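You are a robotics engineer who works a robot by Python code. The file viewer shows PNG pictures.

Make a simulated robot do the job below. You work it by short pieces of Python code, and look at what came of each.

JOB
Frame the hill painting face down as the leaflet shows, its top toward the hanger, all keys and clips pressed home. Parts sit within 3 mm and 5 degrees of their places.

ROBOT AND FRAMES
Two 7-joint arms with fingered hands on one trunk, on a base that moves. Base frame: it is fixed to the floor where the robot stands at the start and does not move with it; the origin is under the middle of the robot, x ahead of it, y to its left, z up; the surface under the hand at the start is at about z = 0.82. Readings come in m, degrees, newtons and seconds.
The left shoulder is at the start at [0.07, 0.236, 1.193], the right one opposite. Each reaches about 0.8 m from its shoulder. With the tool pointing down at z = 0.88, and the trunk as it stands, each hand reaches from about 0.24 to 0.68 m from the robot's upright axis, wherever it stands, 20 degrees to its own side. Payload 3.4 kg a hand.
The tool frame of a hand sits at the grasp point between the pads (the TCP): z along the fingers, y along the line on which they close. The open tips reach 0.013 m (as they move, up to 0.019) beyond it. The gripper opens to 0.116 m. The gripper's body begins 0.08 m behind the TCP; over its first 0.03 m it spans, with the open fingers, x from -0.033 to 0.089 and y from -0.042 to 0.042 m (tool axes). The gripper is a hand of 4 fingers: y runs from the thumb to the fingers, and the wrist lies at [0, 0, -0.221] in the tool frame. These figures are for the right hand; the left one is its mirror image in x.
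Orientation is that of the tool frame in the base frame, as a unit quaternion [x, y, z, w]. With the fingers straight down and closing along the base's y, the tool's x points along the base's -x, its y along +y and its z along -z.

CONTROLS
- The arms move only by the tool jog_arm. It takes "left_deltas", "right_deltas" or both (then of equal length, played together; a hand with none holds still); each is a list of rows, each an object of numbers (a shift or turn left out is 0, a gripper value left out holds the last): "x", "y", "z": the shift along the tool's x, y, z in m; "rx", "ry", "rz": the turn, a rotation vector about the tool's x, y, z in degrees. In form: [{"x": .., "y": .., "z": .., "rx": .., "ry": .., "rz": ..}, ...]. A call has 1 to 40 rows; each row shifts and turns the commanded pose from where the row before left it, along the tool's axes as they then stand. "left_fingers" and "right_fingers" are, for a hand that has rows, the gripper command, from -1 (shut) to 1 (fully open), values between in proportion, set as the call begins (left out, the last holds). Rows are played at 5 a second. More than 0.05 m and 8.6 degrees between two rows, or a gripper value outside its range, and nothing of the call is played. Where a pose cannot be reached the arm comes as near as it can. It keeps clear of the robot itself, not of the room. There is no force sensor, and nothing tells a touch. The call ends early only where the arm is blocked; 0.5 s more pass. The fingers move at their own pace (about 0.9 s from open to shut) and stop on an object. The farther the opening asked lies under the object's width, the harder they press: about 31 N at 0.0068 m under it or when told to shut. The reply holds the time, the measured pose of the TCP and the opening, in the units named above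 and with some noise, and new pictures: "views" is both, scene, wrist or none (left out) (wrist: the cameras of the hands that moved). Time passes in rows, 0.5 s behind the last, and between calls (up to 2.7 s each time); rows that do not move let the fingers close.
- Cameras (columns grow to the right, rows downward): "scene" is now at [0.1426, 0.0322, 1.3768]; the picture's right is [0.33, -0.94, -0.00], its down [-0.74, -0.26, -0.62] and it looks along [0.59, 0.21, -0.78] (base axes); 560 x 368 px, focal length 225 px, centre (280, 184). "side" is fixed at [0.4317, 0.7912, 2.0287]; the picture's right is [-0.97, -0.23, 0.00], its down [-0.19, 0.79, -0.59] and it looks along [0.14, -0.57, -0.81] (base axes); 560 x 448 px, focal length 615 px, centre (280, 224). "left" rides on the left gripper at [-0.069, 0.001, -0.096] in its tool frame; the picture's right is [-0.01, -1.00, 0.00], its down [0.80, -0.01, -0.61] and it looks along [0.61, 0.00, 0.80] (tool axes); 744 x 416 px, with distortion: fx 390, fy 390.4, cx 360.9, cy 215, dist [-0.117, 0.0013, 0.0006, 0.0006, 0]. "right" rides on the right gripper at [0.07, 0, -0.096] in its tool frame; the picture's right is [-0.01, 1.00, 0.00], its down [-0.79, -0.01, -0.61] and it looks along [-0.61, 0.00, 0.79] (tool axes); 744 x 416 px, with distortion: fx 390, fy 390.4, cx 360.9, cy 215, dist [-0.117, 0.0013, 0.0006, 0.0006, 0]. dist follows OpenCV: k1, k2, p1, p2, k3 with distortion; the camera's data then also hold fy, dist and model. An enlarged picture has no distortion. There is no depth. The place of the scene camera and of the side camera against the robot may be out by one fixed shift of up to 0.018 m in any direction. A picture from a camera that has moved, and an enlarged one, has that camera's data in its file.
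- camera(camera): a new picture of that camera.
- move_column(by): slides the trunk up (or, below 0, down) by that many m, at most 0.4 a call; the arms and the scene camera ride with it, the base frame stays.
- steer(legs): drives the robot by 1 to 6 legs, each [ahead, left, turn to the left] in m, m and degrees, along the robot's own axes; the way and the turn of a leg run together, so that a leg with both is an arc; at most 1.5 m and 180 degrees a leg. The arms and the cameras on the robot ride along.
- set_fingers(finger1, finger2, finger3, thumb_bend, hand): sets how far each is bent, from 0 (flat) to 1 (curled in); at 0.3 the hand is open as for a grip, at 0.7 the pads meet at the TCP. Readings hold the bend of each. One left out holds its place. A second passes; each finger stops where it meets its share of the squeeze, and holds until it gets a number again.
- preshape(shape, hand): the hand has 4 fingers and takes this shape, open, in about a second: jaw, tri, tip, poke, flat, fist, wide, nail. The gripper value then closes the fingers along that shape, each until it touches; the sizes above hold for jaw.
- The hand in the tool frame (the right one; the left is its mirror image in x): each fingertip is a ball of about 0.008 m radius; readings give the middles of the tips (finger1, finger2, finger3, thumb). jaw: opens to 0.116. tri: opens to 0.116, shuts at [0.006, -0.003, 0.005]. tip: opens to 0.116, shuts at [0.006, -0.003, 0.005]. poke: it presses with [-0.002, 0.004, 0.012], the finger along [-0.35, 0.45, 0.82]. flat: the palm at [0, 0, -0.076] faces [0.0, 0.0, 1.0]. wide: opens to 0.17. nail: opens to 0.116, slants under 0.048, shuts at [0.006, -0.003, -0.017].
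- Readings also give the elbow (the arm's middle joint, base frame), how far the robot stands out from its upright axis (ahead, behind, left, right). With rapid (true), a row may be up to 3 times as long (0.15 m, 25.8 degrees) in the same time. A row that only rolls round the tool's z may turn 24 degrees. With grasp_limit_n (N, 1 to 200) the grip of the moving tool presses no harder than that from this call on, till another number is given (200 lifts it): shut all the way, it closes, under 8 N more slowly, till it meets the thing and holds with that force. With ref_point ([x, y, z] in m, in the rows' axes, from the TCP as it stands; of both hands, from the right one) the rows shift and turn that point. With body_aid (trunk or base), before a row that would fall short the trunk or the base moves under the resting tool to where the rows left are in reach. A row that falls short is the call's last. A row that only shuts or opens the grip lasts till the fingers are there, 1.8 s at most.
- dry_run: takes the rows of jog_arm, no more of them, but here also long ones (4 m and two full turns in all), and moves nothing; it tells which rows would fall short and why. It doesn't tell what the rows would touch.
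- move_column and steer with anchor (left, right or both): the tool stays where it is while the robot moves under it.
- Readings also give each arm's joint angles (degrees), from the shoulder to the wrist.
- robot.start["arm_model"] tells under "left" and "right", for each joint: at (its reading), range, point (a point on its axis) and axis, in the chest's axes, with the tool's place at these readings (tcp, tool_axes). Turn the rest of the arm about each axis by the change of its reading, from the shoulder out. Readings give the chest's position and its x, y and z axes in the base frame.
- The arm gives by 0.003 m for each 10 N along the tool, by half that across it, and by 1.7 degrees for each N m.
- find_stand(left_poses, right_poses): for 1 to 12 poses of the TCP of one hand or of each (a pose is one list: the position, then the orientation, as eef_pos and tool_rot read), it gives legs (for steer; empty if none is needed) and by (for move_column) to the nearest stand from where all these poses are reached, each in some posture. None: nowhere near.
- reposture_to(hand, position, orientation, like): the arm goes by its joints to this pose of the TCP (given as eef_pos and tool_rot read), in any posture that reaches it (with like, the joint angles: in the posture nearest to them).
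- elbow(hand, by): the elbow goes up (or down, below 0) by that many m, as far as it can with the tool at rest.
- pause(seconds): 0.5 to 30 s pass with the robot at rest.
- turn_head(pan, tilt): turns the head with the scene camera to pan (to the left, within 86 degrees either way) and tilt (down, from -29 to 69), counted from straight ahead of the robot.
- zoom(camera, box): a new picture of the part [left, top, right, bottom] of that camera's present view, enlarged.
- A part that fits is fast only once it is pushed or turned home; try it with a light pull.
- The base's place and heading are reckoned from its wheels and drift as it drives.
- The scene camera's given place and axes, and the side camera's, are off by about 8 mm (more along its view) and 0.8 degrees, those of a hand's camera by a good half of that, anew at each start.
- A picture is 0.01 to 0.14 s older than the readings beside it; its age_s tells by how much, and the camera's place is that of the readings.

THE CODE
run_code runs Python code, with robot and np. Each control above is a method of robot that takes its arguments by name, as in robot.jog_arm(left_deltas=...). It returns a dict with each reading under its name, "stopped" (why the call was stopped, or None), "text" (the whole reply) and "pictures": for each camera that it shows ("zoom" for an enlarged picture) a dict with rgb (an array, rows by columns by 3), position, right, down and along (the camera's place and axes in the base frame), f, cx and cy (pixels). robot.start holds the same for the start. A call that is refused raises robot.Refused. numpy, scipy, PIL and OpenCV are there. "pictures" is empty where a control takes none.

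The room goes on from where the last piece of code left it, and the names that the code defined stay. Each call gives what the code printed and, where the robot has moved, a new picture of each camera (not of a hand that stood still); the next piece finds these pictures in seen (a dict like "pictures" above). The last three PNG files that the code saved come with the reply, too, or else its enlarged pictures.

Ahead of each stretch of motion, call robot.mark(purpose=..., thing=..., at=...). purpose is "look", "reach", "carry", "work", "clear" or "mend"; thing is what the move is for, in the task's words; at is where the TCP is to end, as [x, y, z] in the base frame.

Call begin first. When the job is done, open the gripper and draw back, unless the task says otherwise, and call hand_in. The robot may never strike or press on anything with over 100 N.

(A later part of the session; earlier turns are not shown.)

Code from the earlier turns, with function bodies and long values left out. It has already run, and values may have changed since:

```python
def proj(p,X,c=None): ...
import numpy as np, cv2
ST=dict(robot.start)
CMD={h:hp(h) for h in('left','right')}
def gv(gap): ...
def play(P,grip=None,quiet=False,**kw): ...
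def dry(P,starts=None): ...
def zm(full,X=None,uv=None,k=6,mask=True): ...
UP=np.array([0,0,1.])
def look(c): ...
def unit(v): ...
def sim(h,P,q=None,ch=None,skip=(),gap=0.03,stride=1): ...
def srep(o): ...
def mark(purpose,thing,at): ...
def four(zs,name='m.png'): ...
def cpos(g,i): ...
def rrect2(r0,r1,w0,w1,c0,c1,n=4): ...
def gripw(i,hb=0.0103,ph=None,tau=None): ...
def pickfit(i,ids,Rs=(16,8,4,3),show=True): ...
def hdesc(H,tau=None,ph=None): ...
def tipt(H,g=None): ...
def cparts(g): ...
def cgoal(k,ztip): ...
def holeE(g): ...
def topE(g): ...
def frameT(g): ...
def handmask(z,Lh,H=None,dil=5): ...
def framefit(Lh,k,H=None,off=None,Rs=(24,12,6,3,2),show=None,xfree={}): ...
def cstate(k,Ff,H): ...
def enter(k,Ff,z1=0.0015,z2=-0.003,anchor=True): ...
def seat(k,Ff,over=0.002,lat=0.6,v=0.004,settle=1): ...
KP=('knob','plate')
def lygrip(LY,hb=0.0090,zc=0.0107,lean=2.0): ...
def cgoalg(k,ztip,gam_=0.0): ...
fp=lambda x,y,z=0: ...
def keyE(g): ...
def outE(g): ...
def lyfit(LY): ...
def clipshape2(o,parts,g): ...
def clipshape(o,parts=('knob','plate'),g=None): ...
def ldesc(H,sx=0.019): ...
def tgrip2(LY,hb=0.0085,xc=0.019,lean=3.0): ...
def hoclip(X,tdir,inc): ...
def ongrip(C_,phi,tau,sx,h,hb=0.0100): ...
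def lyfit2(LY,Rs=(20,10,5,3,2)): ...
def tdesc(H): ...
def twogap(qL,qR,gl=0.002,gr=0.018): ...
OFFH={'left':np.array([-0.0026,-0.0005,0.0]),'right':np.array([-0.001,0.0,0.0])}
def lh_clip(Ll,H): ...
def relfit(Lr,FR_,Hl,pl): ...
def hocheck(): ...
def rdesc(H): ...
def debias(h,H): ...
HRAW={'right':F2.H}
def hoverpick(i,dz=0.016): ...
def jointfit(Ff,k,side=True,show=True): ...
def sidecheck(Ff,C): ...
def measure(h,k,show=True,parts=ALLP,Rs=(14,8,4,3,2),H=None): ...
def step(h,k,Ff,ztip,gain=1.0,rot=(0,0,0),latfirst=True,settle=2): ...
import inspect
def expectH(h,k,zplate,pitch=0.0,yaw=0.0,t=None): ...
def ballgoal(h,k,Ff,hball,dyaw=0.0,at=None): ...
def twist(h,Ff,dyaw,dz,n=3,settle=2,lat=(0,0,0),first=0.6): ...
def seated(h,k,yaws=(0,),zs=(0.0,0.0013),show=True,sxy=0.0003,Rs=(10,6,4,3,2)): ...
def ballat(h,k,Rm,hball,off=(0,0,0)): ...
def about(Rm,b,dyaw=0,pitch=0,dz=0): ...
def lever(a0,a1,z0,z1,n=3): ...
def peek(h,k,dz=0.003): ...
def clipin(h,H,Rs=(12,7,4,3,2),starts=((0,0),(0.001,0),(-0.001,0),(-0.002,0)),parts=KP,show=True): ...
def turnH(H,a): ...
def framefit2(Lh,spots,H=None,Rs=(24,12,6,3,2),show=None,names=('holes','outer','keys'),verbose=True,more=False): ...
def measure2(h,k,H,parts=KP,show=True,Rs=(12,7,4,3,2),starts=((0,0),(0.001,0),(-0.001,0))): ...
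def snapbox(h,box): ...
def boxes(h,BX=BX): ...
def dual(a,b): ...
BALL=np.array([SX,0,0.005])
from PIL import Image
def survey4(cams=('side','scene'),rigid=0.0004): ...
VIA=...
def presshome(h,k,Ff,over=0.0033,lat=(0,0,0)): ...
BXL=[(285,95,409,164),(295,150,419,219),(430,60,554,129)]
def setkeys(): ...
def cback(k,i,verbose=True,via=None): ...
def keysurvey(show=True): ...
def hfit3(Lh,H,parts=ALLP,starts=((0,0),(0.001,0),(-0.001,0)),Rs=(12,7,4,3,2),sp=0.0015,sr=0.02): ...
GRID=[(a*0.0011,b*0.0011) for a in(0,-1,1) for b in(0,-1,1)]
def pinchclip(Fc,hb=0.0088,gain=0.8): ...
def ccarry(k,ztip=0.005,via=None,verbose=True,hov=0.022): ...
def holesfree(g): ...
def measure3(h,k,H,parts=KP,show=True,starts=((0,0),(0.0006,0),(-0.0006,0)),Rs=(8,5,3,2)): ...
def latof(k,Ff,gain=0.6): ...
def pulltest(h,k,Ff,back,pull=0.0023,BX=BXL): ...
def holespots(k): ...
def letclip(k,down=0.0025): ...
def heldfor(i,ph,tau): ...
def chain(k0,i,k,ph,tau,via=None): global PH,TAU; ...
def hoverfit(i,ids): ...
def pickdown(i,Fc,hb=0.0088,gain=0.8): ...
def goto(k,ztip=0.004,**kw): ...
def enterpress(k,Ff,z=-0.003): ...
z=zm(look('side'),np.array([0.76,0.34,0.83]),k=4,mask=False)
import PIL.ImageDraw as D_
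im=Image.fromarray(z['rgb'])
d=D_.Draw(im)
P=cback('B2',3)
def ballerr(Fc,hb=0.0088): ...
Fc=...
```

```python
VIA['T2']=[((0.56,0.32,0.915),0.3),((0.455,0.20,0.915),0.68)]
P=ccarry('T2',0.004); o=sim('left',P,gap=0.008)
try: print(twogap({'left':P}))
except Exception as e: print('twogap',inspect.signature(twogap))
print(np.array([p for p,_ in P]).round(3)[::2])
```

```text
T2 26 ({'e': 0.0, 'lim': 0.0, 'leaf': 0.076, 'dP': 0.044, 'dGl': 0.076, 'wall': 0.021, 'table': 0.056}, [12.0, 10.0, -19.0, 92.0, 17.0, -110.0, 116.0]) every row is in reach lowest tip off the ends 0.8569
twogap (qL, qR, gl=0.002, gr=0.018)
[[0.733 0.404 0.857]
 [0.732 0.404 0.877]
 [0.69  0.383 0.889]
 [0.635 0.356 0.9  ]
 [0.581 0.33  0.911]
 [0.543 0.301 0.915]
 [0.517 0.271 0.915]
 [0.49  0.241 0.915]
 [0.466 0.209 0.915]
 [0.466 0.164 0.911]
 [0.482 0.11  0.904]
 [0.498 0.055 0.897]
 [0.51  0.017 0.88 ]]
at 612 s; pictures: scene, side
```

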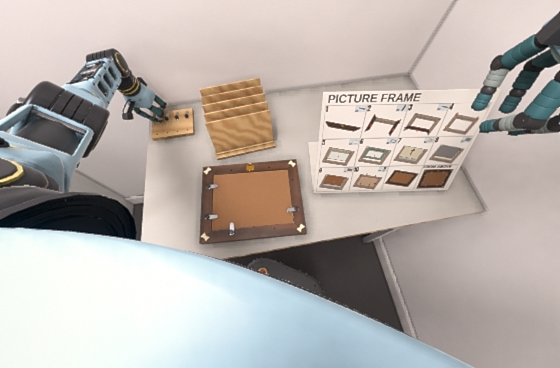

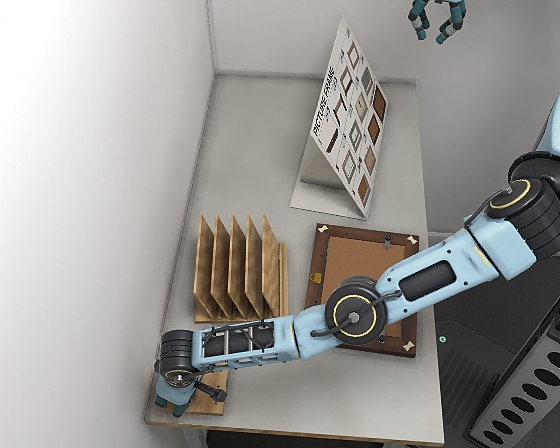

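```python
Px=P+[(P[-1][0]-UP*0.016+d,P[-1][1]) for d in (np.zeros(3),np.array([0.003,0.003,0]),np.array([-0.003,-0.003,0]))]
s=dry({'left':Px}); print(s); o=sim('left',Px,gap=0.008); print(type(o), [type(x) for x in o] if isinstance(o,(tuple,list)) and len(o)<5 else (list(o) if isinstance(o,dict) else len(o)))
qR=np.array(ST['right_joint angles']); print(twogap(np.array(srep(o)[1]),qR))
```

```text
every row is in reach
<class 'dict'> ['e', 'self', 'lim', 'leaf', 'leafback', 'dP', 'dGl', 'dBk', 'dM', 'dFi', 'wall', 'wallR', 'table', 'Q']
(np.float64(0.283), (np.int64(9), np.int64(15)))
at 612 s; pictures: scene, side
```

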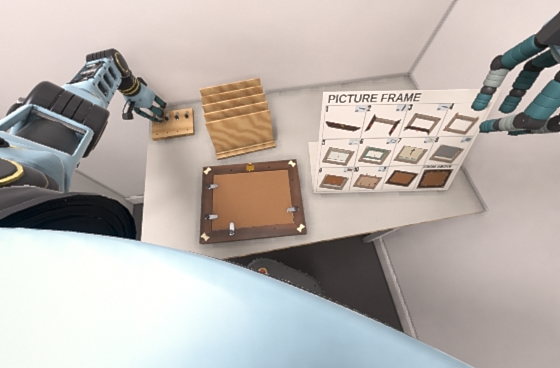

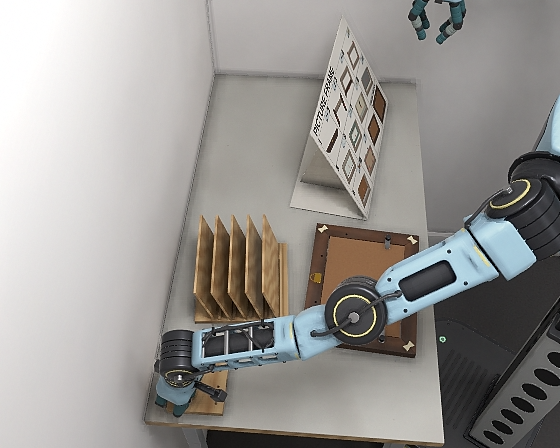

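```python
Ff=goto('T2',0.005); print(ST['left_joint angles'])
```

```text
T2 26 ({'e': 0.0, 'lim': 0.0, 'leaf': 0.076, 'dP': 0.045, 'dGl': 0.076, 'wall': 0.021, 'table': 0.056}, [12.0, 10.0, -19.0, 92.0, 18.0, -110.0, 116.0]) every row is in reach lowest tip off the ends 0.8569
[[-0.0189, 0.0121, 0.0052], [0.0187, 0.0068, 0.0033], [0.0192, -0.0057, 0.0043], [-0.019, -0.0116, 0.0048]] 618.5 None
left true-cmd [-3.37 -1.28  1.67] [0.1  0.06 0.07] true-read [-4.8  -0.47  1.35] [-0.19  0.14 -0.04]  sc [342, 342, 187, 162, 151, 149, 146, 142, 112, 104]
  tip (in,side,up) [3.62 1.03 6.67] plate [ 3.69  0.99 15.74] rpy [0.26 0.44 0.04] | ball in clip [-0.3   0.72  9.51] fit [110, 110, 110, 109, 109, 79, 55, 55, 52]
[12.6, 10.4, -19.7, 92.7, 17.8, -109.9, 116.4]
at 619 s; pictures: scene, left, side, t.png, m.png
```

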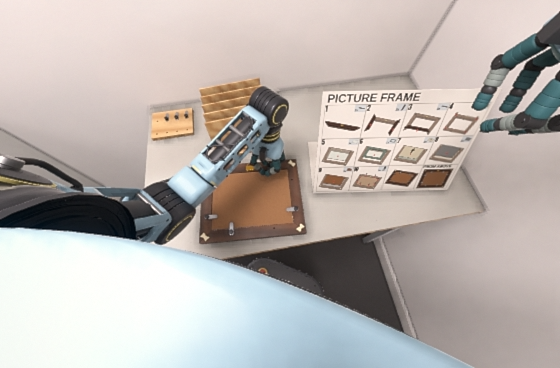

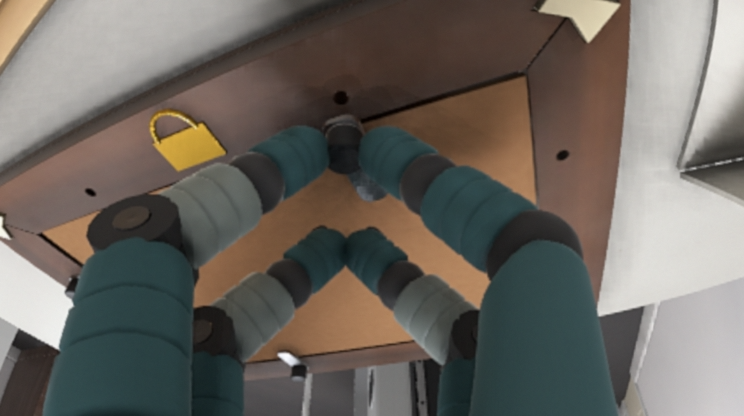

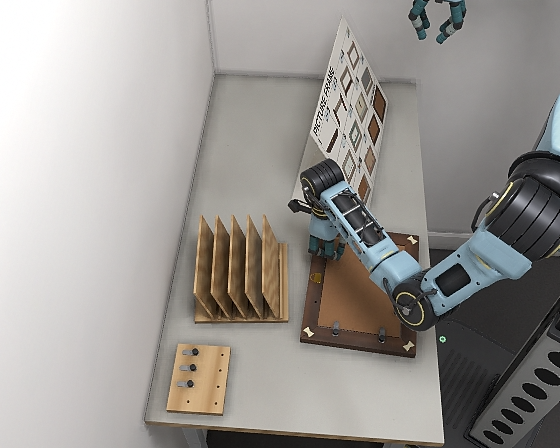

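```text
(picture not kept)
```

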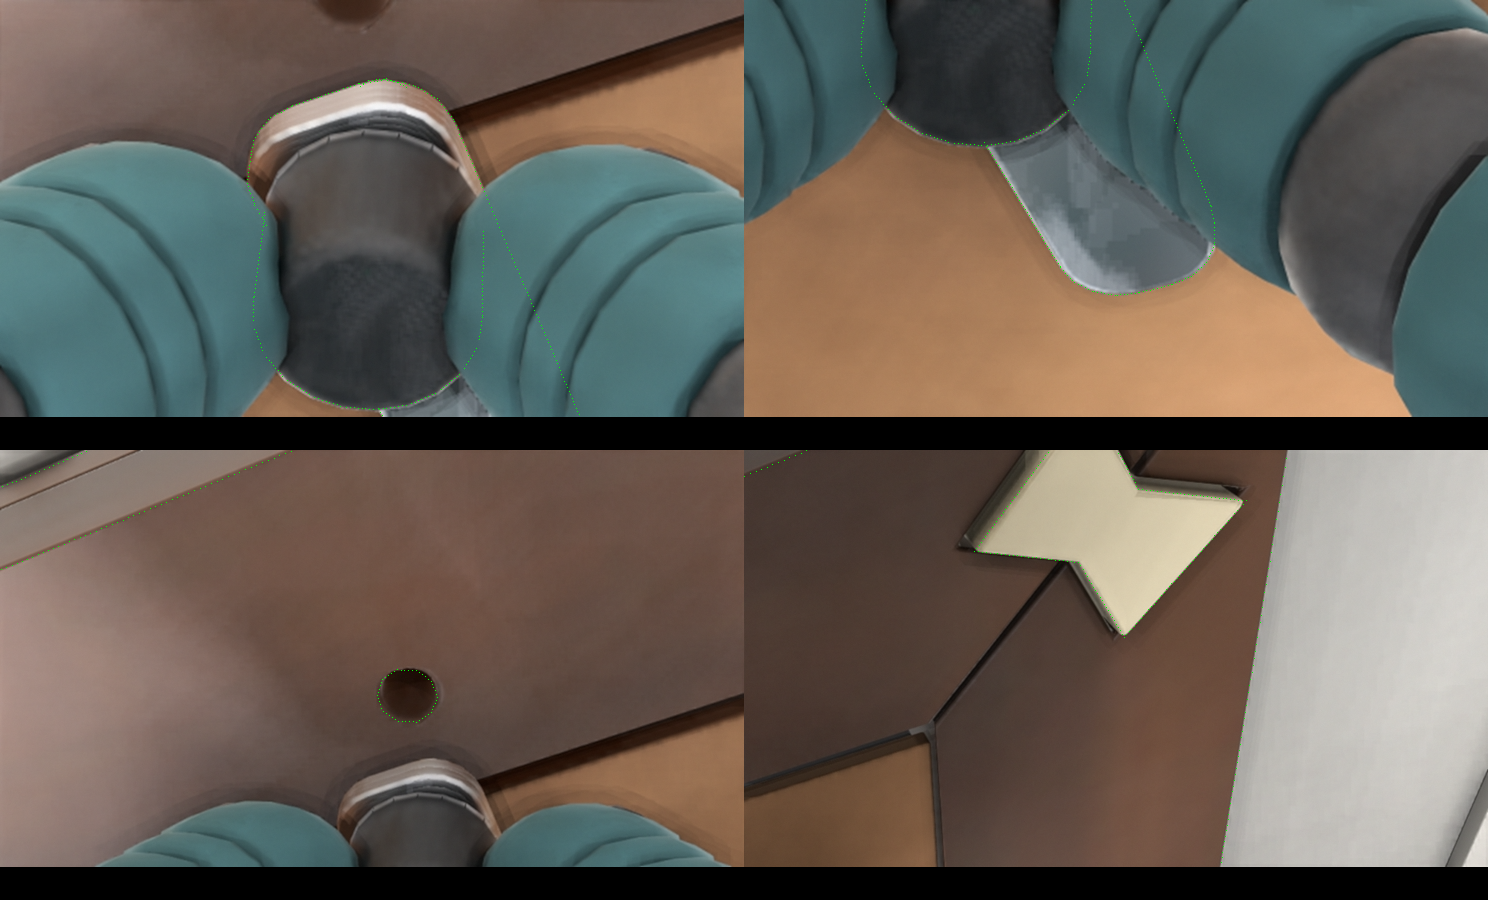

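```python
OFFH['left']=np.array([-0.0037,-0.0006,0.0005]); CMD['left']=(CMD['left'][0]+np.array([-0.0025,-0.001,0.001]),CMD['left'][1])
step('left','T2',Ff,0.0016,gain=0.9,rot=(0,0,1),settle=0)
Ff=measure3('left','T2',HRAW['left'],parts=KP)
```

```text
step [3.16 1.21 0.  ] -5.07 [[-0.0189, 0.0121, 0.0052], [0.0187, 0.0068, 0.0033], [0.0192, -0.0057, 0.0043], [-0.019, -0.0116, 0.0048]] 619.7
left true-cmd [ 0.23 -0.56  1.07] [0.09 0.01 0.09] true-read [-3.97 -1.68  0.17] [-0.21  0.09 -0.05]  sc [353, 353, 353, 353, 353, 352, 352, 266, 255, 237]
  tip (in,side,up) [-1.26  0.73  2.66] plate [-1.07  0.65 11.72] rpy [ 0.5   1.17 -0.1 ] | ball in clip [0.01 0.54 8.87] fit [115, 110, 110]
at 620 s; pictures: scene, left, side, t.png, m.png
```

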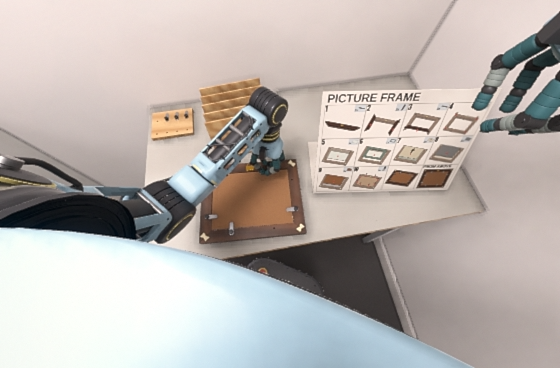

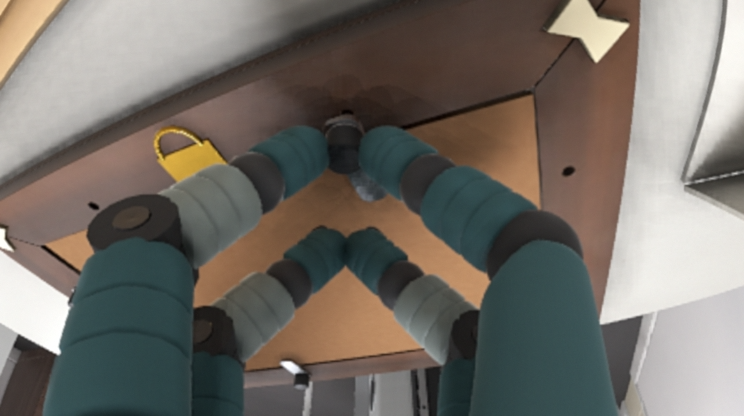

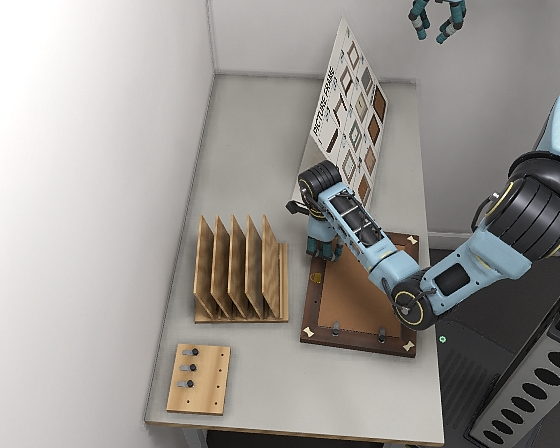

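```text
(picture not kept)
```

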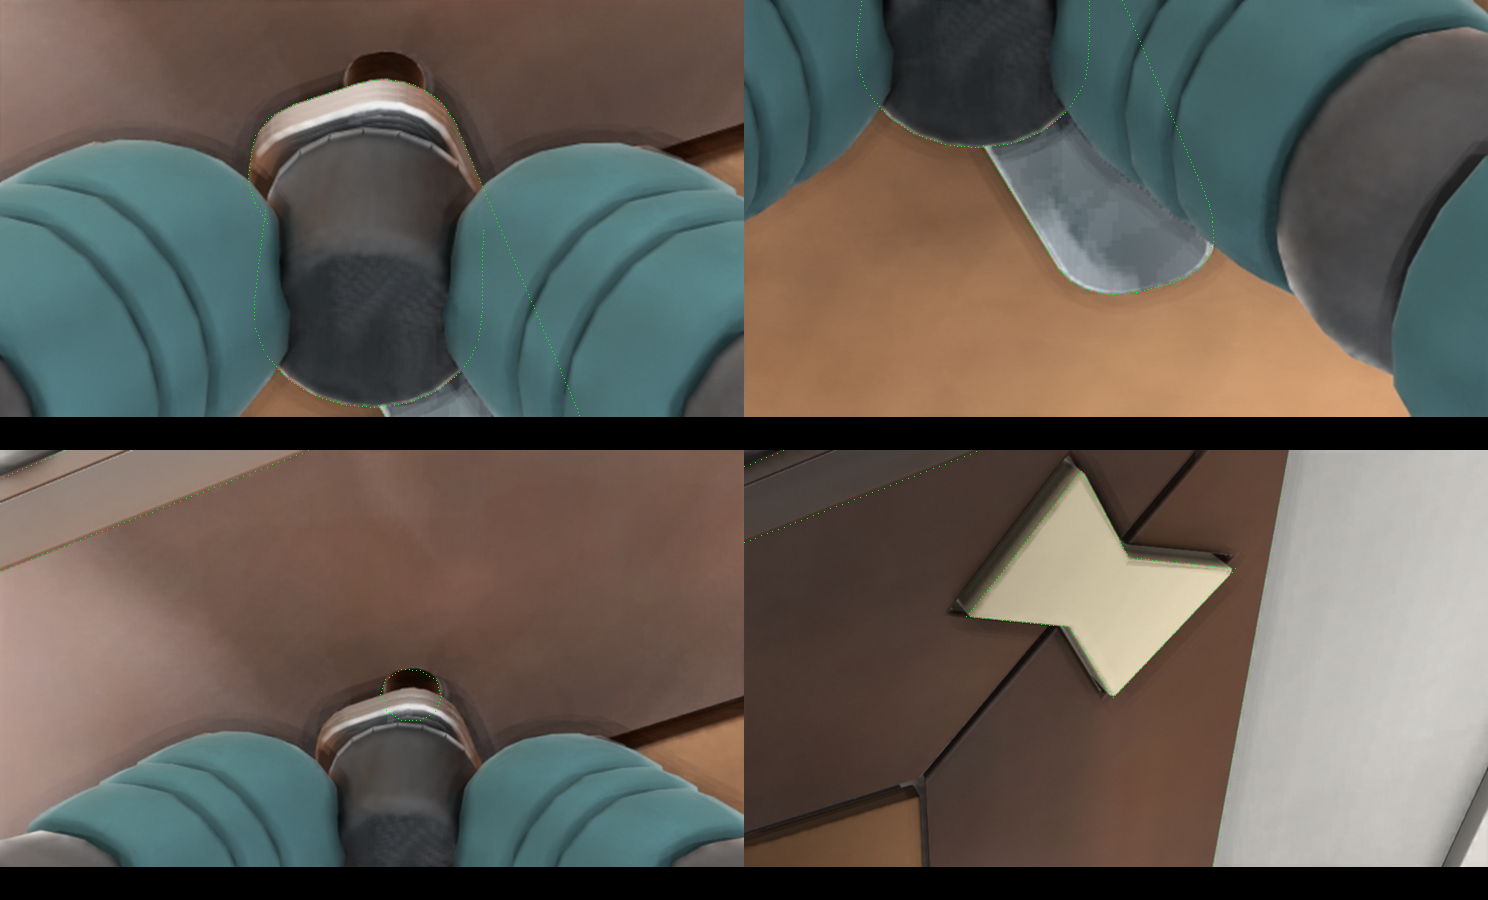

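```python
step('left','T2',Ff,0.0,gain=0.68,settle=0)
Ff=measure3('left','T2',HRAW['left'],parts=KP,starts=GRID)
```

```text
step [-0.9   0.42  0.  ] -2.66 [[-0.0189, 0.0121, 0.0052], [0.0187, 0.0068, 0.0033], [0.0192, -0.0057, 0.0043], [-0.019, -0.0116, 0.0048]] 620.8
left true-cmd [1.05 0.3  1.24] [0.11 0.04 0.1 ] true-read [-4.05 -0.8   0.79] [-0.19  0.12 -0.05]  sc [337, 337, 337, 337, 337, 337, 337, 337, 337, 337]
  tip (in,side,up) [-0.39 -0.67 -0.49] plate [-0.46 -0.77  8.57] rpy [ 0.65 -0.39 -0.03] | ball in clip [-0.39  0.71  9.52] fit [110, 106, 99, 70, 70, 42, 42, 39, 35]
at 621 s; pictures: scene, side, t.png, m.png
```

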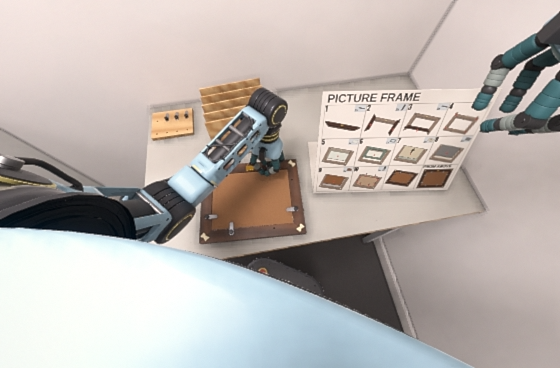

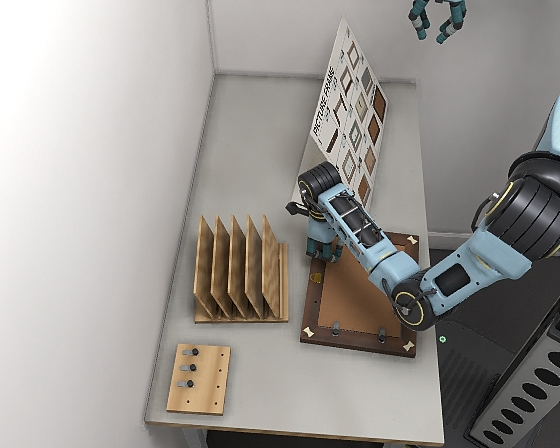

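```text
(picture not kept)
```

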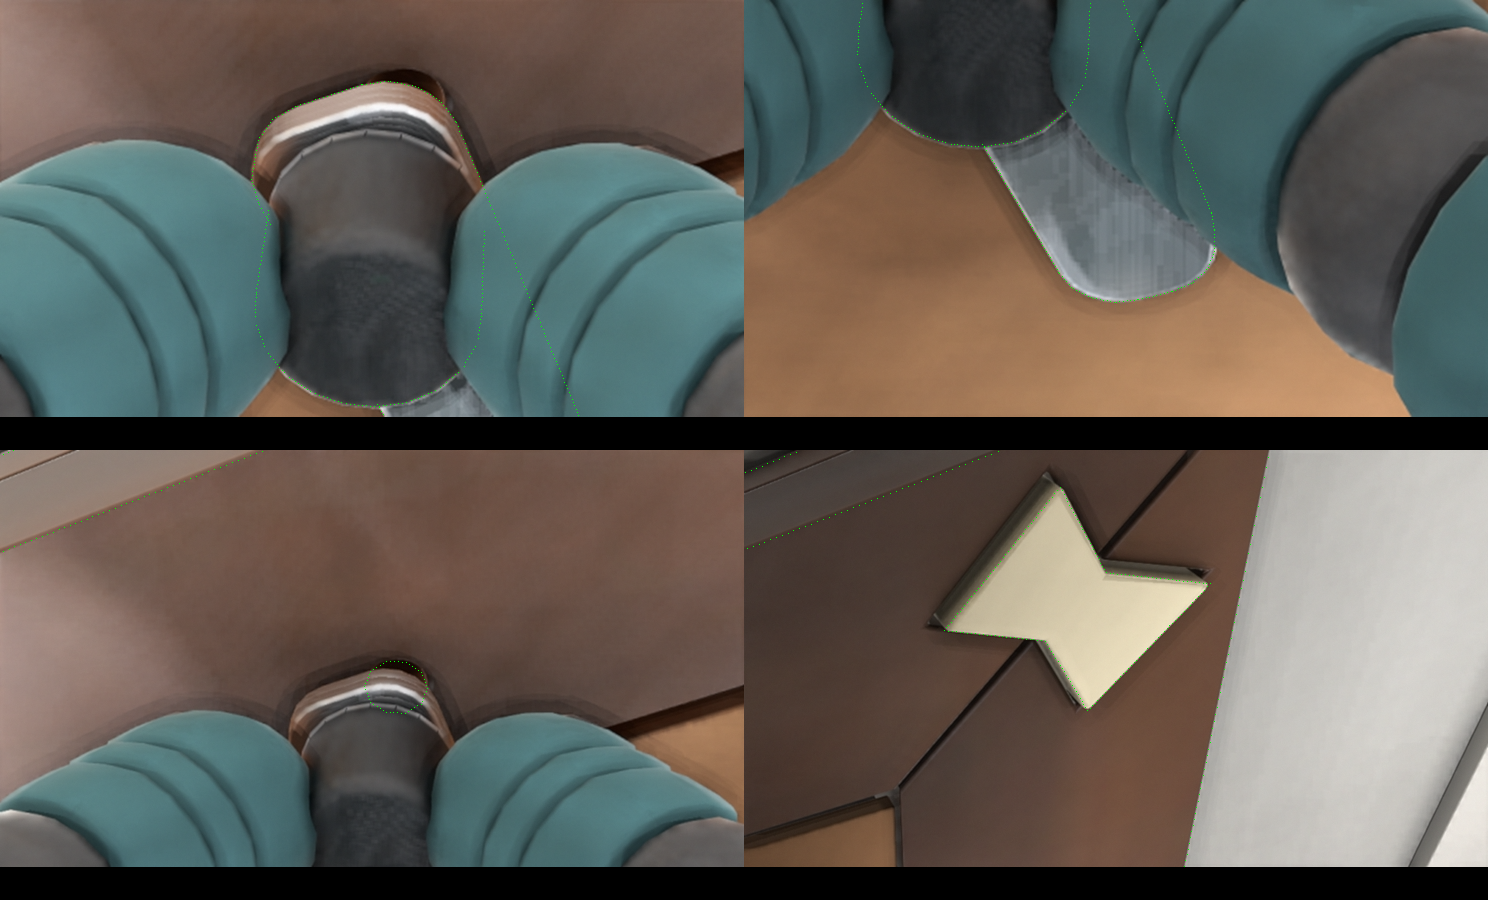

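```python
Ff.tip[1]-=0.2
Ff=enterpress('T2',Ff)
```

```text
step [-0.25 -0.72  0.  ] -2.51 [[-0.0189, 0.0121, 0.0052], [0.0187, 0.0068, 0.0033], [0.0192, -0.0057, 0.0043], [-0.019, -0.0116, 0.0048]] 621.5
left true-cmd [ 1.41 -0.14  0.1 ] [0.09 0.04 0.1 ] true-read [-3.12 -0.38  0.64] [-0.2   0.12 -0.04]  sc [316, 316, 315, 315, 315, 315, 315, 315, 315, 310]
  tip (in,side,up) [-1.09  0.59 -3.41] plate [-1.    0.51  5.65] rpy [ 0.46  0.55 -0.12] | ball in clip [-0.01  0.55  8.79] fit [114, 112, 111]
pressed [[-0.0189, 0.0121, 0.0052], [0.0185, 0.0059, 0.0036], [0.0192, -0.0057, 0.0043], [-0.0184, -0.0099, 0.0032]] 622.8 give [ 1.9 -0.1  4. ]
left true-cmd [ 1.56 -0.55  3.62] [-0.17 -0.34  0.04] true-read [-4.82 -0.68  0.2 ] [-0.15  0.15  0.11]  sc [300, 299, 299, 299, 299, 298, 258, 174, 143, 139]
  tip (in,side,up) [-0.09  0.13 -8.99] plate [-0.1   0.09  0.08] rpy [ 0.27 -0.04 -0.14] | ball in clip [-0.35  1.09  9.07] fit [106, 90, 68, 57, 51, 40, 31, 23, 21]
at 623 s; pictures: scene, left, side, t.png, m.png
```

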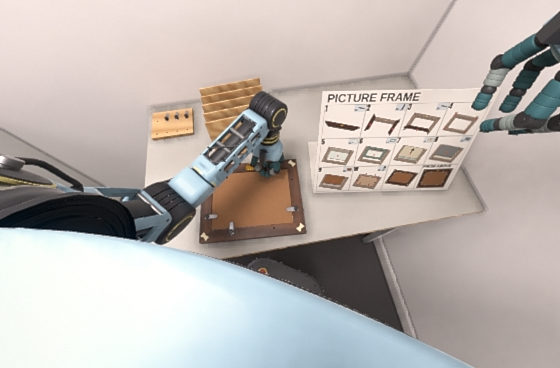

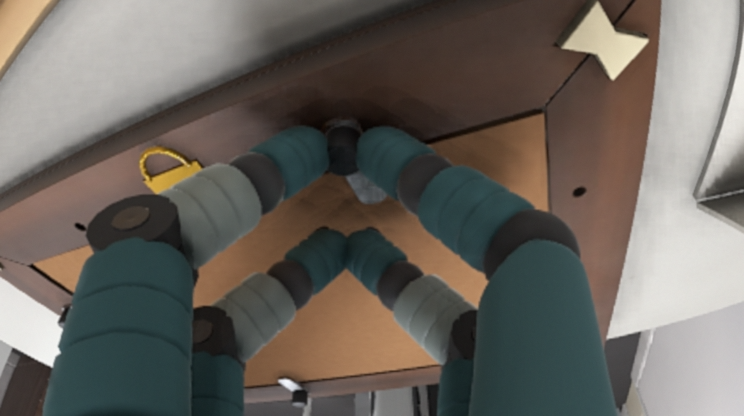

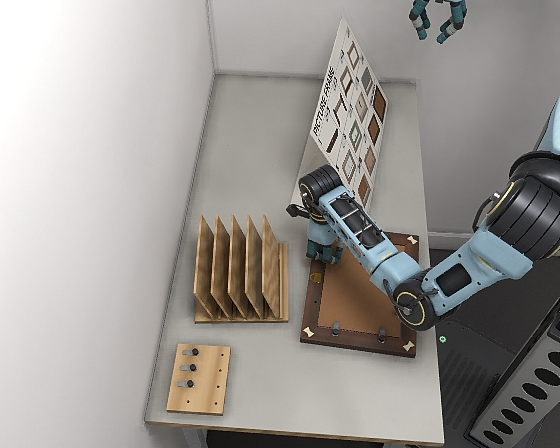

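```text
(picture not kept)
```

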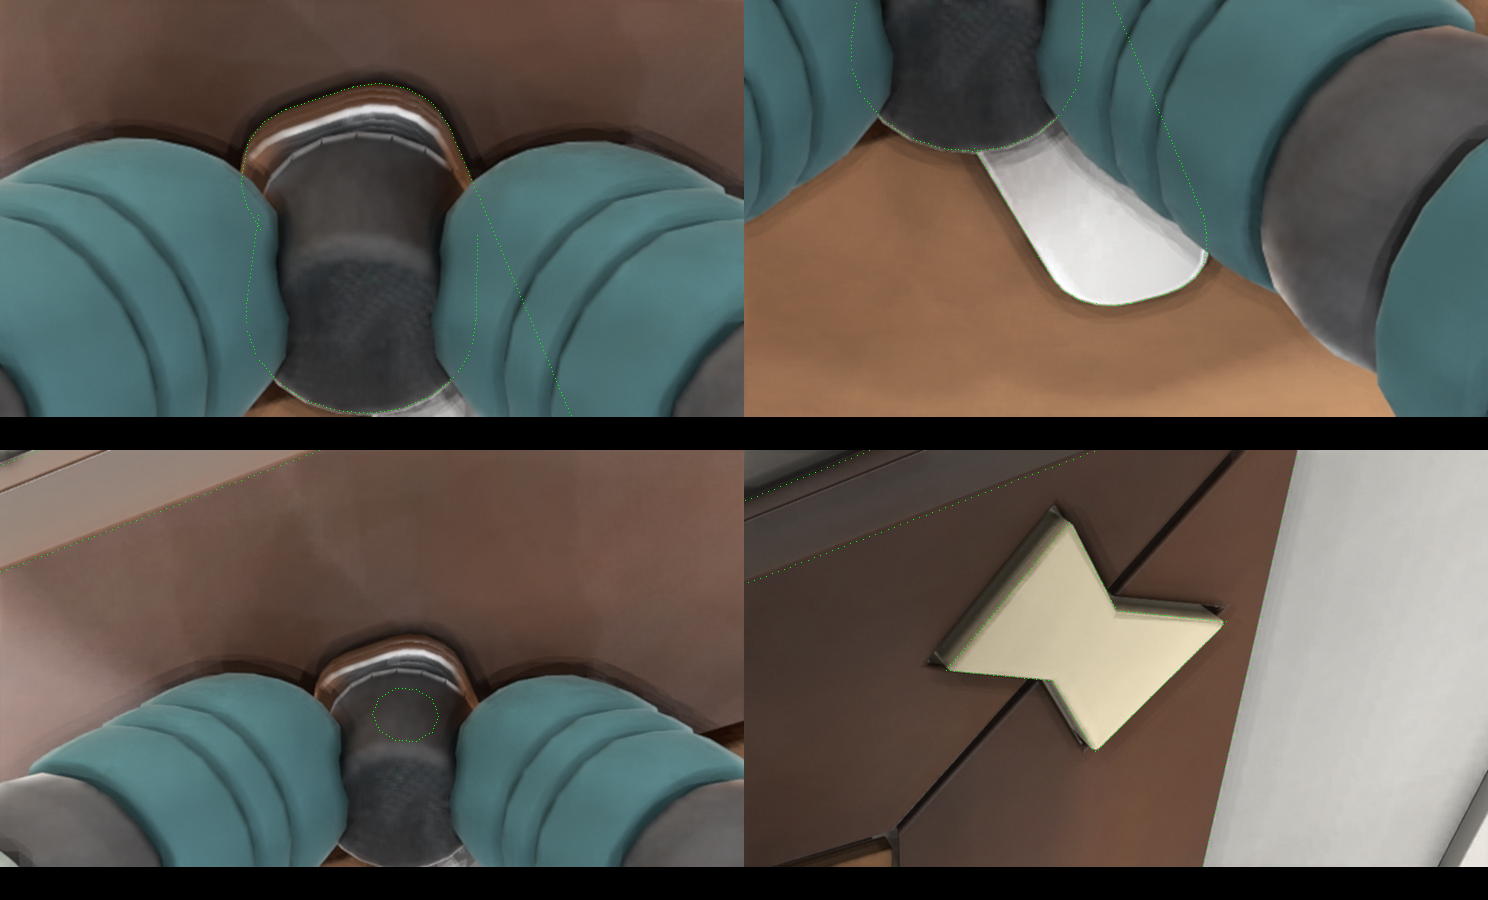

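```python
Ff=pulltest('left','T2',Ff,0.003,pull=0.0028,BX=BXL[:2]+[(400,100,524,169)])
```

```text
pulled [[-0.0189, 0.0121, 0.0052], [0.0185, 0.0059, 0.0036], [0.0192, -0.0057, 0.0043], [-0.019, -0.0118, 0.0039]] 623.5
left true-cmd [ 1.61 -0.   -1.92] [ 0.02 -0.09  0.03] true-read [-4.07  0.35 -0.93] [-0.25 -0.02  0.11]  sc [301, 301, 300, 300, 300, 300, 300, 193, 157, 93]
  tip (in,side,up) [-0.53  0.34 -8.37] plate [-0.46  0.32  0.7 ] rpy [ 0.13  0.43 -0.11] | ball in clip [-0.12  0.28  8.63] fit [113, 91, 79, 68, 56, 56, 40, 40, 37]
plate rose by 0.62 hand rose by 0.26 of 5.8
at 624 s; pictures: scene, side, t.png, m.png
```

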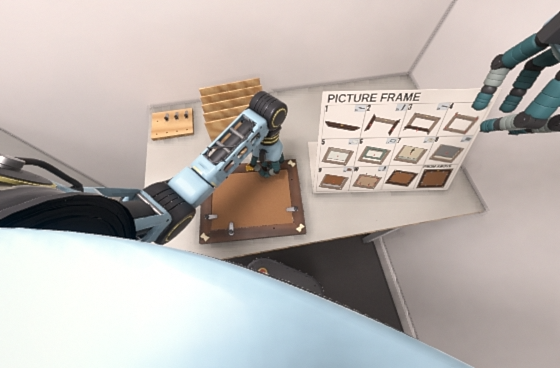

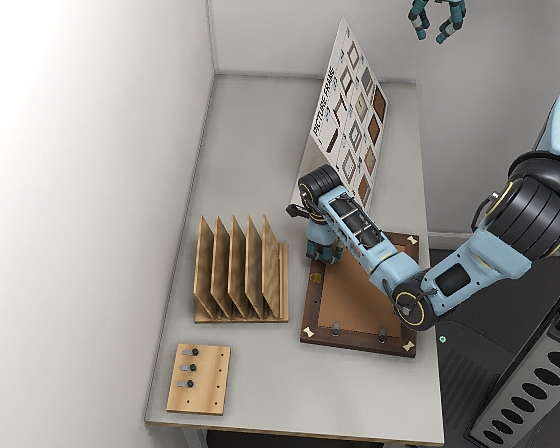

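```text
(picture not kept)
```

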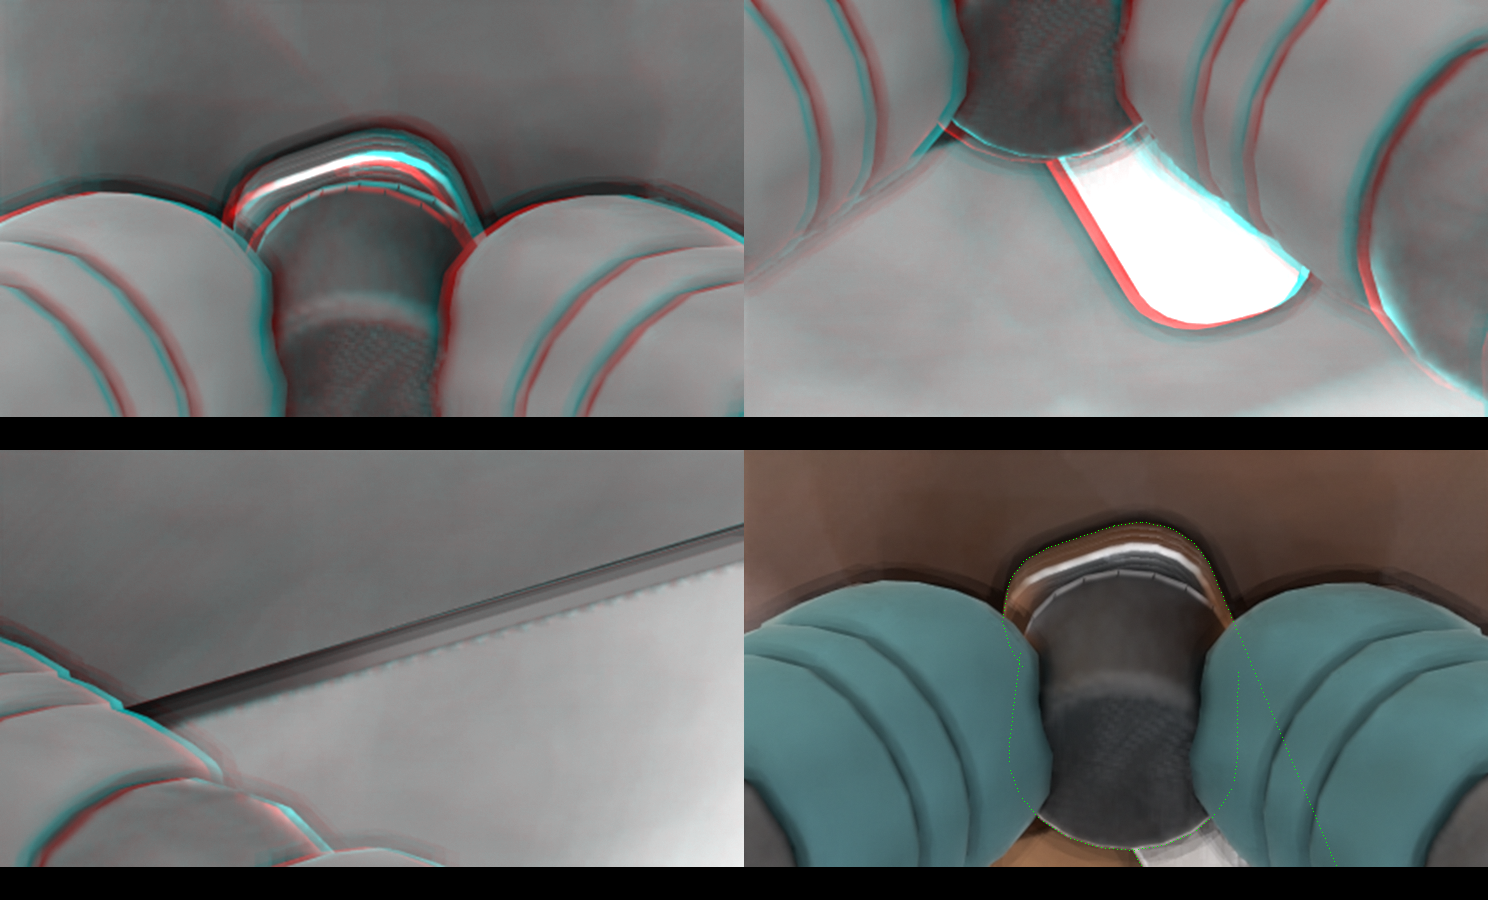

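```python
Fs=letclip('T2',down=0.003); LEFT=[0,1,2]
VIA['T1']=[((0.56,0.33,0.915),0.3),((0.445,0.215,0.91),0.72)]
for ph,tau in ((-20,9),(-25,8),(-28,7),(-25,6)): chain('T2',2,'T1',ph,tau)
```

```text
[[-0.0185, 0.0149, 0.0047], [0.0188, 0.0134, 0.0041], [0.019, -0.0141, 0.0048], [-0.0184, -0.0173, 0.004]] 625.8
left true-cmd [ 0.56  0.87 -0.35] [ 0.1  -0.07  0.07] true-read [-3.57 -1.61 -1.56] [-0.17 -0.    0.16]  sc [353, 352, 282, 237]
   plate [0.01 0.22 0.1 ] rpy [ 0.54  0.11 -0.04] 155
   plate [-0.    0.23  0.13] rpy [ 0.54  0.12 -0.04] 154
   plate [ 0.74 -0.25  0.52] rpy [0.19 0.55 1.45] 75
   ball over hole [ 0.46 -0.41 21.88]
2 T1 -20 9 24 25 ({'e': 0.0, 'lim': 1.223, 'leaf': 0.076, 'dP': 0.02, 'dGl': 0.053, 'dBk': 0.075, 'dM': 0.074, 'dFi': 0.075, 'wall': 0.02, 'table': 0.052}, [-0.0, 36.0, -18.0, 103.0, 38.0, -98.0, 120.0]) every row is in reach
2 T1 -25 8 25 25 ({'e': 0.0, 'lim': 1.317, 'leaf': 0.076, 'dP': 0.026, 'dGl': 0.058, 'dBk': 0.074, 'dM': 0.073, 'dFi': 0.074, 'wall': 0.017, 'table': 0.052}, [-1.0, 37.0, -18.0, 104.0, 38.0, -98.0, 115.0]) every row is in reach
2 T1 -28 7 25 25 ({'e': 0.0, 'lim': 1.38, 'leaf': 0.076, 'dP': 0.03, 'dGl': 0.062, 'dBk': 0.073, 'dM': 0.072, 'dFi': 0.073, 'wall': 0.015, 'table': 0.053}, [-2.0, 37.0, -18.0, 105.0, 37.0, -97.0, 112.0]) left hand would fall short: row 15, 16, 17, 18, 19, 20, 21, 22, 23, 24, 25, 26, 27, 28, 29, 30, 31, 32, 33, 34, 35, 36, 37, 38, 39 (row 15: joint 4 at
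2 T1 -25 6 25 25 ({'e': 0.003, 'lim': 1.428, 'leaf': 0.076, 'dP': 0.03, 'dGl': 0.062, 'dBk': 0.074, 'dM': 0.072, 'dFi': 0.073, 'wall': 0.015, 'table': 0.053}, [-3.0, 37.0, -17.0, 106.0, 36.0, -96.0, 115.0]) left hand would fall short: row 14 (row 14: the arm is stretched; short by 0.008 m and 0.0 degrees; another posture of the arm reaches the last pose;
at 626 s; pictures: scene, left, side, t.png, m.png
```

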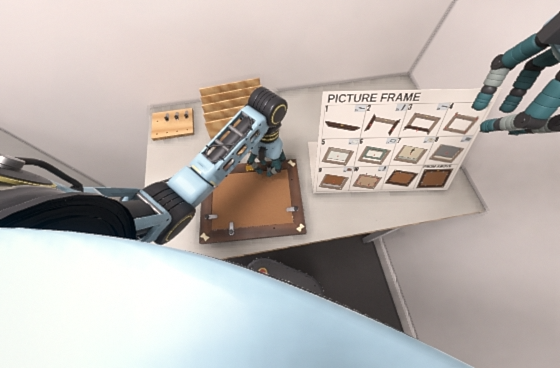

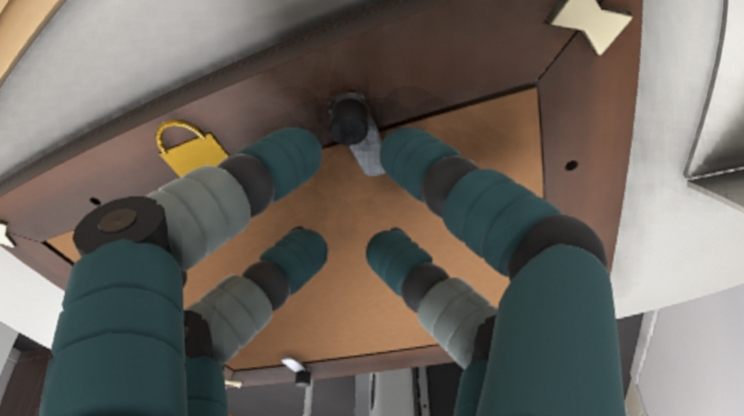

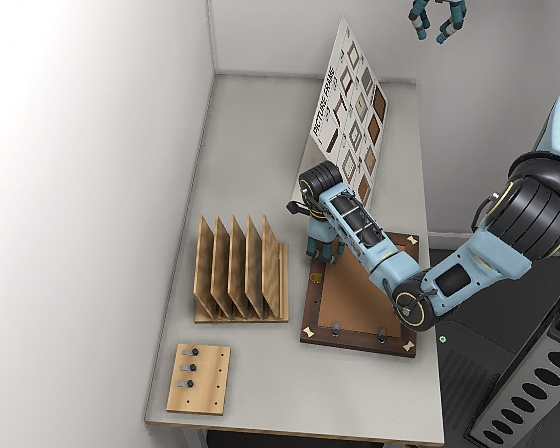

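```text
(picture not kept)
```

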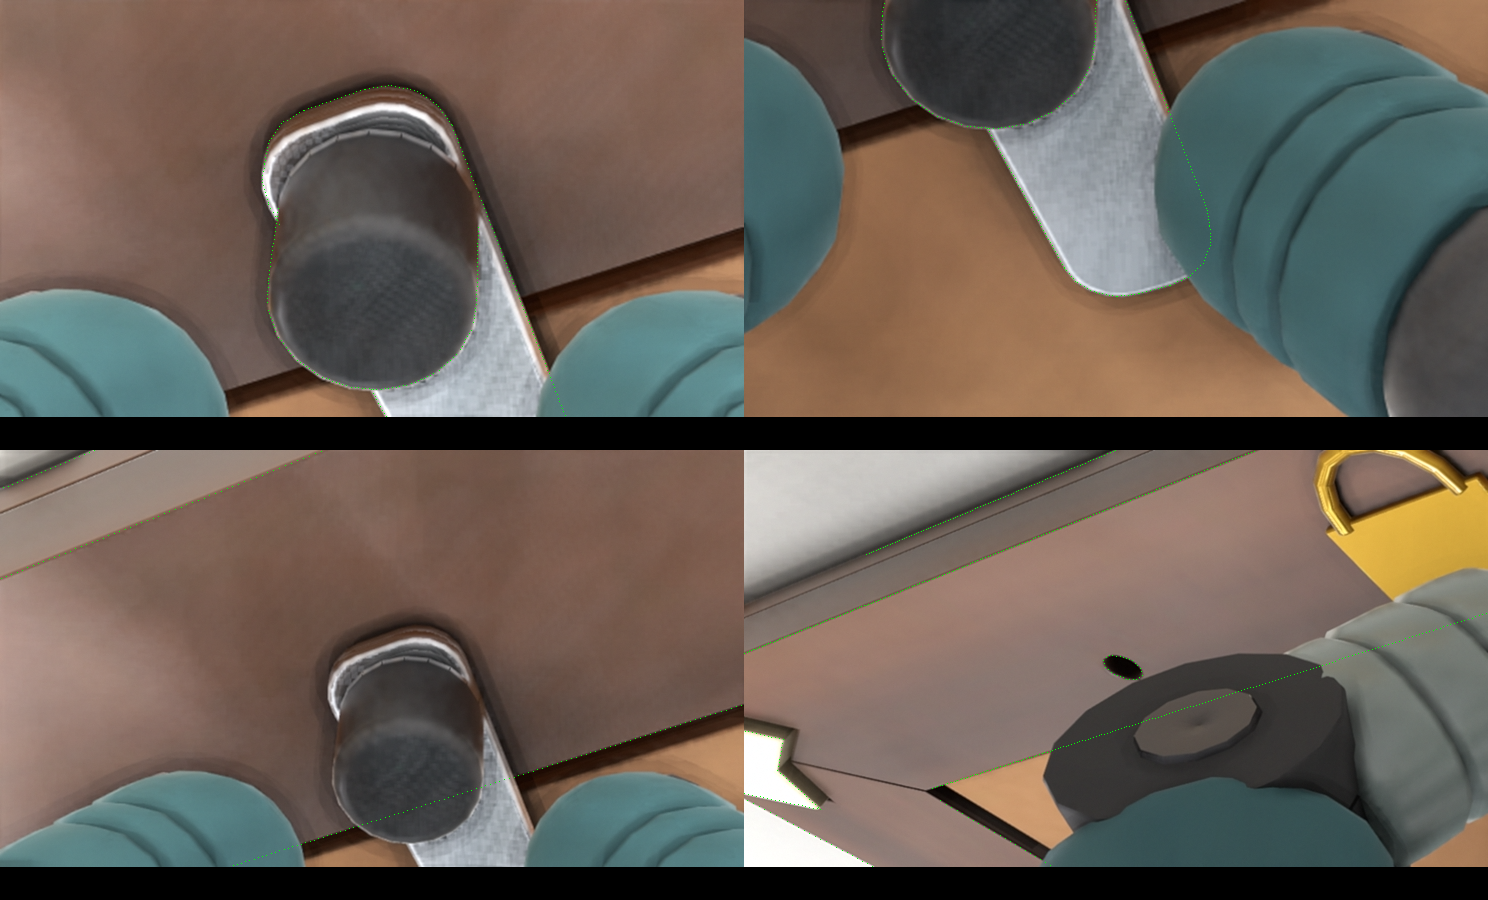

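```python
CMD['left']=(CMD['left'][0]+np.array([0.0022,0.0007,-0.0007]),CMD['left'][1]); PH,TAU=-24,9
P=cback('T2',2); mark('reach','sixth clip',gripw(2,hb=0.0088)[0])
play({'left':P+[P[-1]]},{'left':gv(0.018)},quiet=True); print(ST['left_fingertips'],ST['time_s'],ST['left_joint angles'])
F,Fc=hoverfit(2,[2,1,0])
```

```text
T2 2 25 ({'e': 0.0, 'lim': 1.394, 'leaf': 0.076, 'dP': 0.046, 'dGl': 0.069, 'dBk': 0.073, 'dM': 0.072, 'dFi': 0.073, 'wall': 0.018, 'table': 0.068}, [37.0, 49.0, -26.0, 36.0, 60.0, -66.0, -110.0]) every row is in reach
[[-0.0196, 0.0176, 0.0037], [0.019, 0.0167, 0.005], [0.0191, -0.017, 0.004], [-0.0184, -0.0173, 0.004]] 632.0 [35.7, 49.4, -26.1, 38.2, 60.1, -66.3, -109.0]
true-cmd [ 0.31 -1.05 -0.01] [-0.04  0.09 -0.07] true-read [-1.01 -0.69 -0.4 ] ball-knob x,y,h [ 0.59  0.94 24.81] [(104, 0.34), (36, 0.41), (32, 0.82)]
ball in clip [ 0.71 -1.77 23.86] raw [ 0.71 -1.77 23.86] clip rpy in world [-1.2  0.1  9.9] [161, 160, 115, 104, 82, 78, 76, 75, 63]
err from hover place [ 0.71 -1.56 -0.91]
at 632 s; pictures: scene, left, side, t.png, m.png
```

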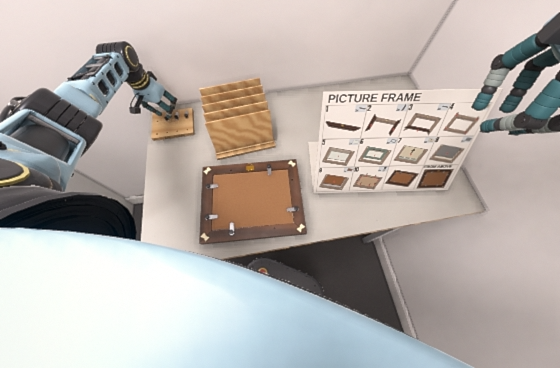

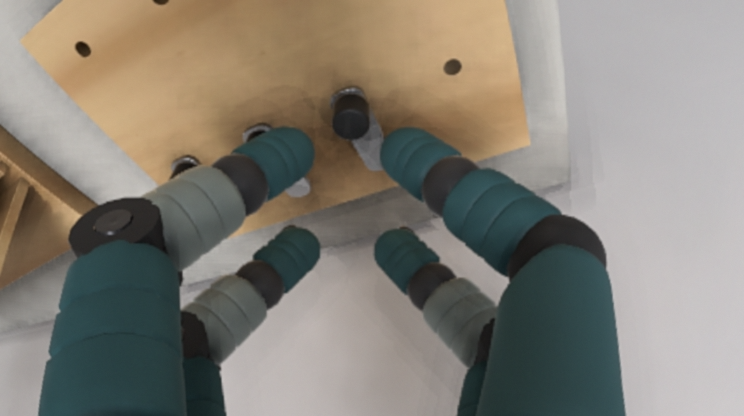

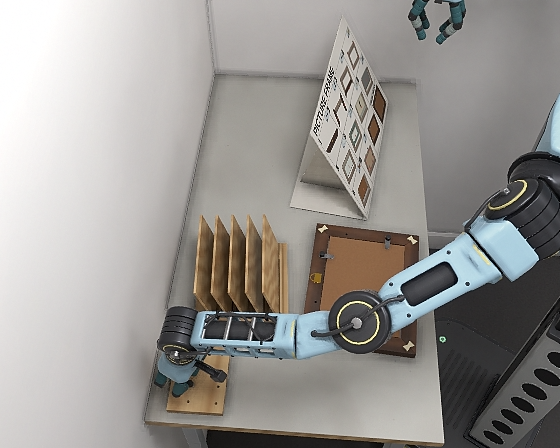

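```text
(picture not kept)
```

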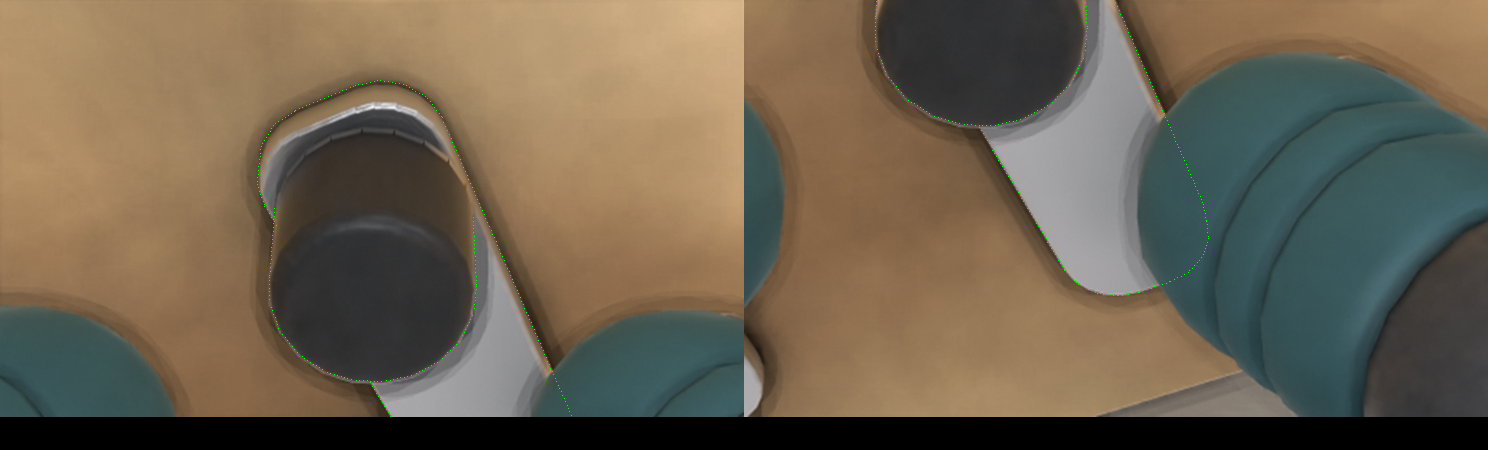

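```python
def pickdown(i,F,Fc,hb=0.0088,gain=0.75):
    pl,Rl=CMD['left']; e=ballerr(Fc,hb+0.016); e2=F.t+F.Rt@BALL-(cpos(F.g,i)[1]+UP*(hb+0.016))-unit(Rl[:,0]*[1,1,0])*0.0003; e=(e+e2)/2; e[2]=e2[2]+0.0004; d=-e*gain-UP*0.016; mark('reach','next clip',pl+d)
    P=[(pl+d*[min(1,2*t),min(1,2*t),t],Rl) for t in (0.3,0.65,0.9,1.0)]
    play({'left':P},quiet=True); Fc=clipin('left',(Fc.H[0],Fc.H[1]-Rl.T@(-ballerr(Fc,hb+0.016)-UP*0.016)),starts=GRID,Rs=(12,8,5,3,2),show=False); print('err',(ballerr(Fc,hb)*1000).round(2)); return Fc
Fc=pickdown(2,F,Fc)
if Fc.sc>125: Fc=pinchclip(Fc)
else: four([np.array(Fc.draw(z_,['H'],scale=1)) for z_ in(Fc.z,Fc.z2)])
```

```text
ball in clip [1.2  0.67 9.43] raw [1.2  0.67 9.43] clip rpy in world [0.2 0.3 9.7] [171, 162, 125, 124, 103, 96, 87, 85, 77]
err [0.79 0.93 0.63]
corr [-0.63 -0.75 -0.5 ]
ball in clip [0.93 0.84 9.45] raw [0.93 0.84 9.45] clip rpy in world [-0.3  0.   9.9] [191, 186, 148, 119, 68, 58, 46, 44, 32]
[[-0.0186, 0.0121, 0.0039], [0.019, 0.0044, 0.0036], [0.0197, -0.007, 0.0036], [-0.02, -0.0107, 0.0046]] 634.9
ball in clip [ 0.44 -0.17  8.83] raw [ 0.44 -0.17  8.83] clip rpy in world [ 0.7  0.3 11. ] [104, 78, 57, 53, 42, 39, 38, 32, 31]
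at 635 s; pictures: scene, left, side, t.png, m.png
```

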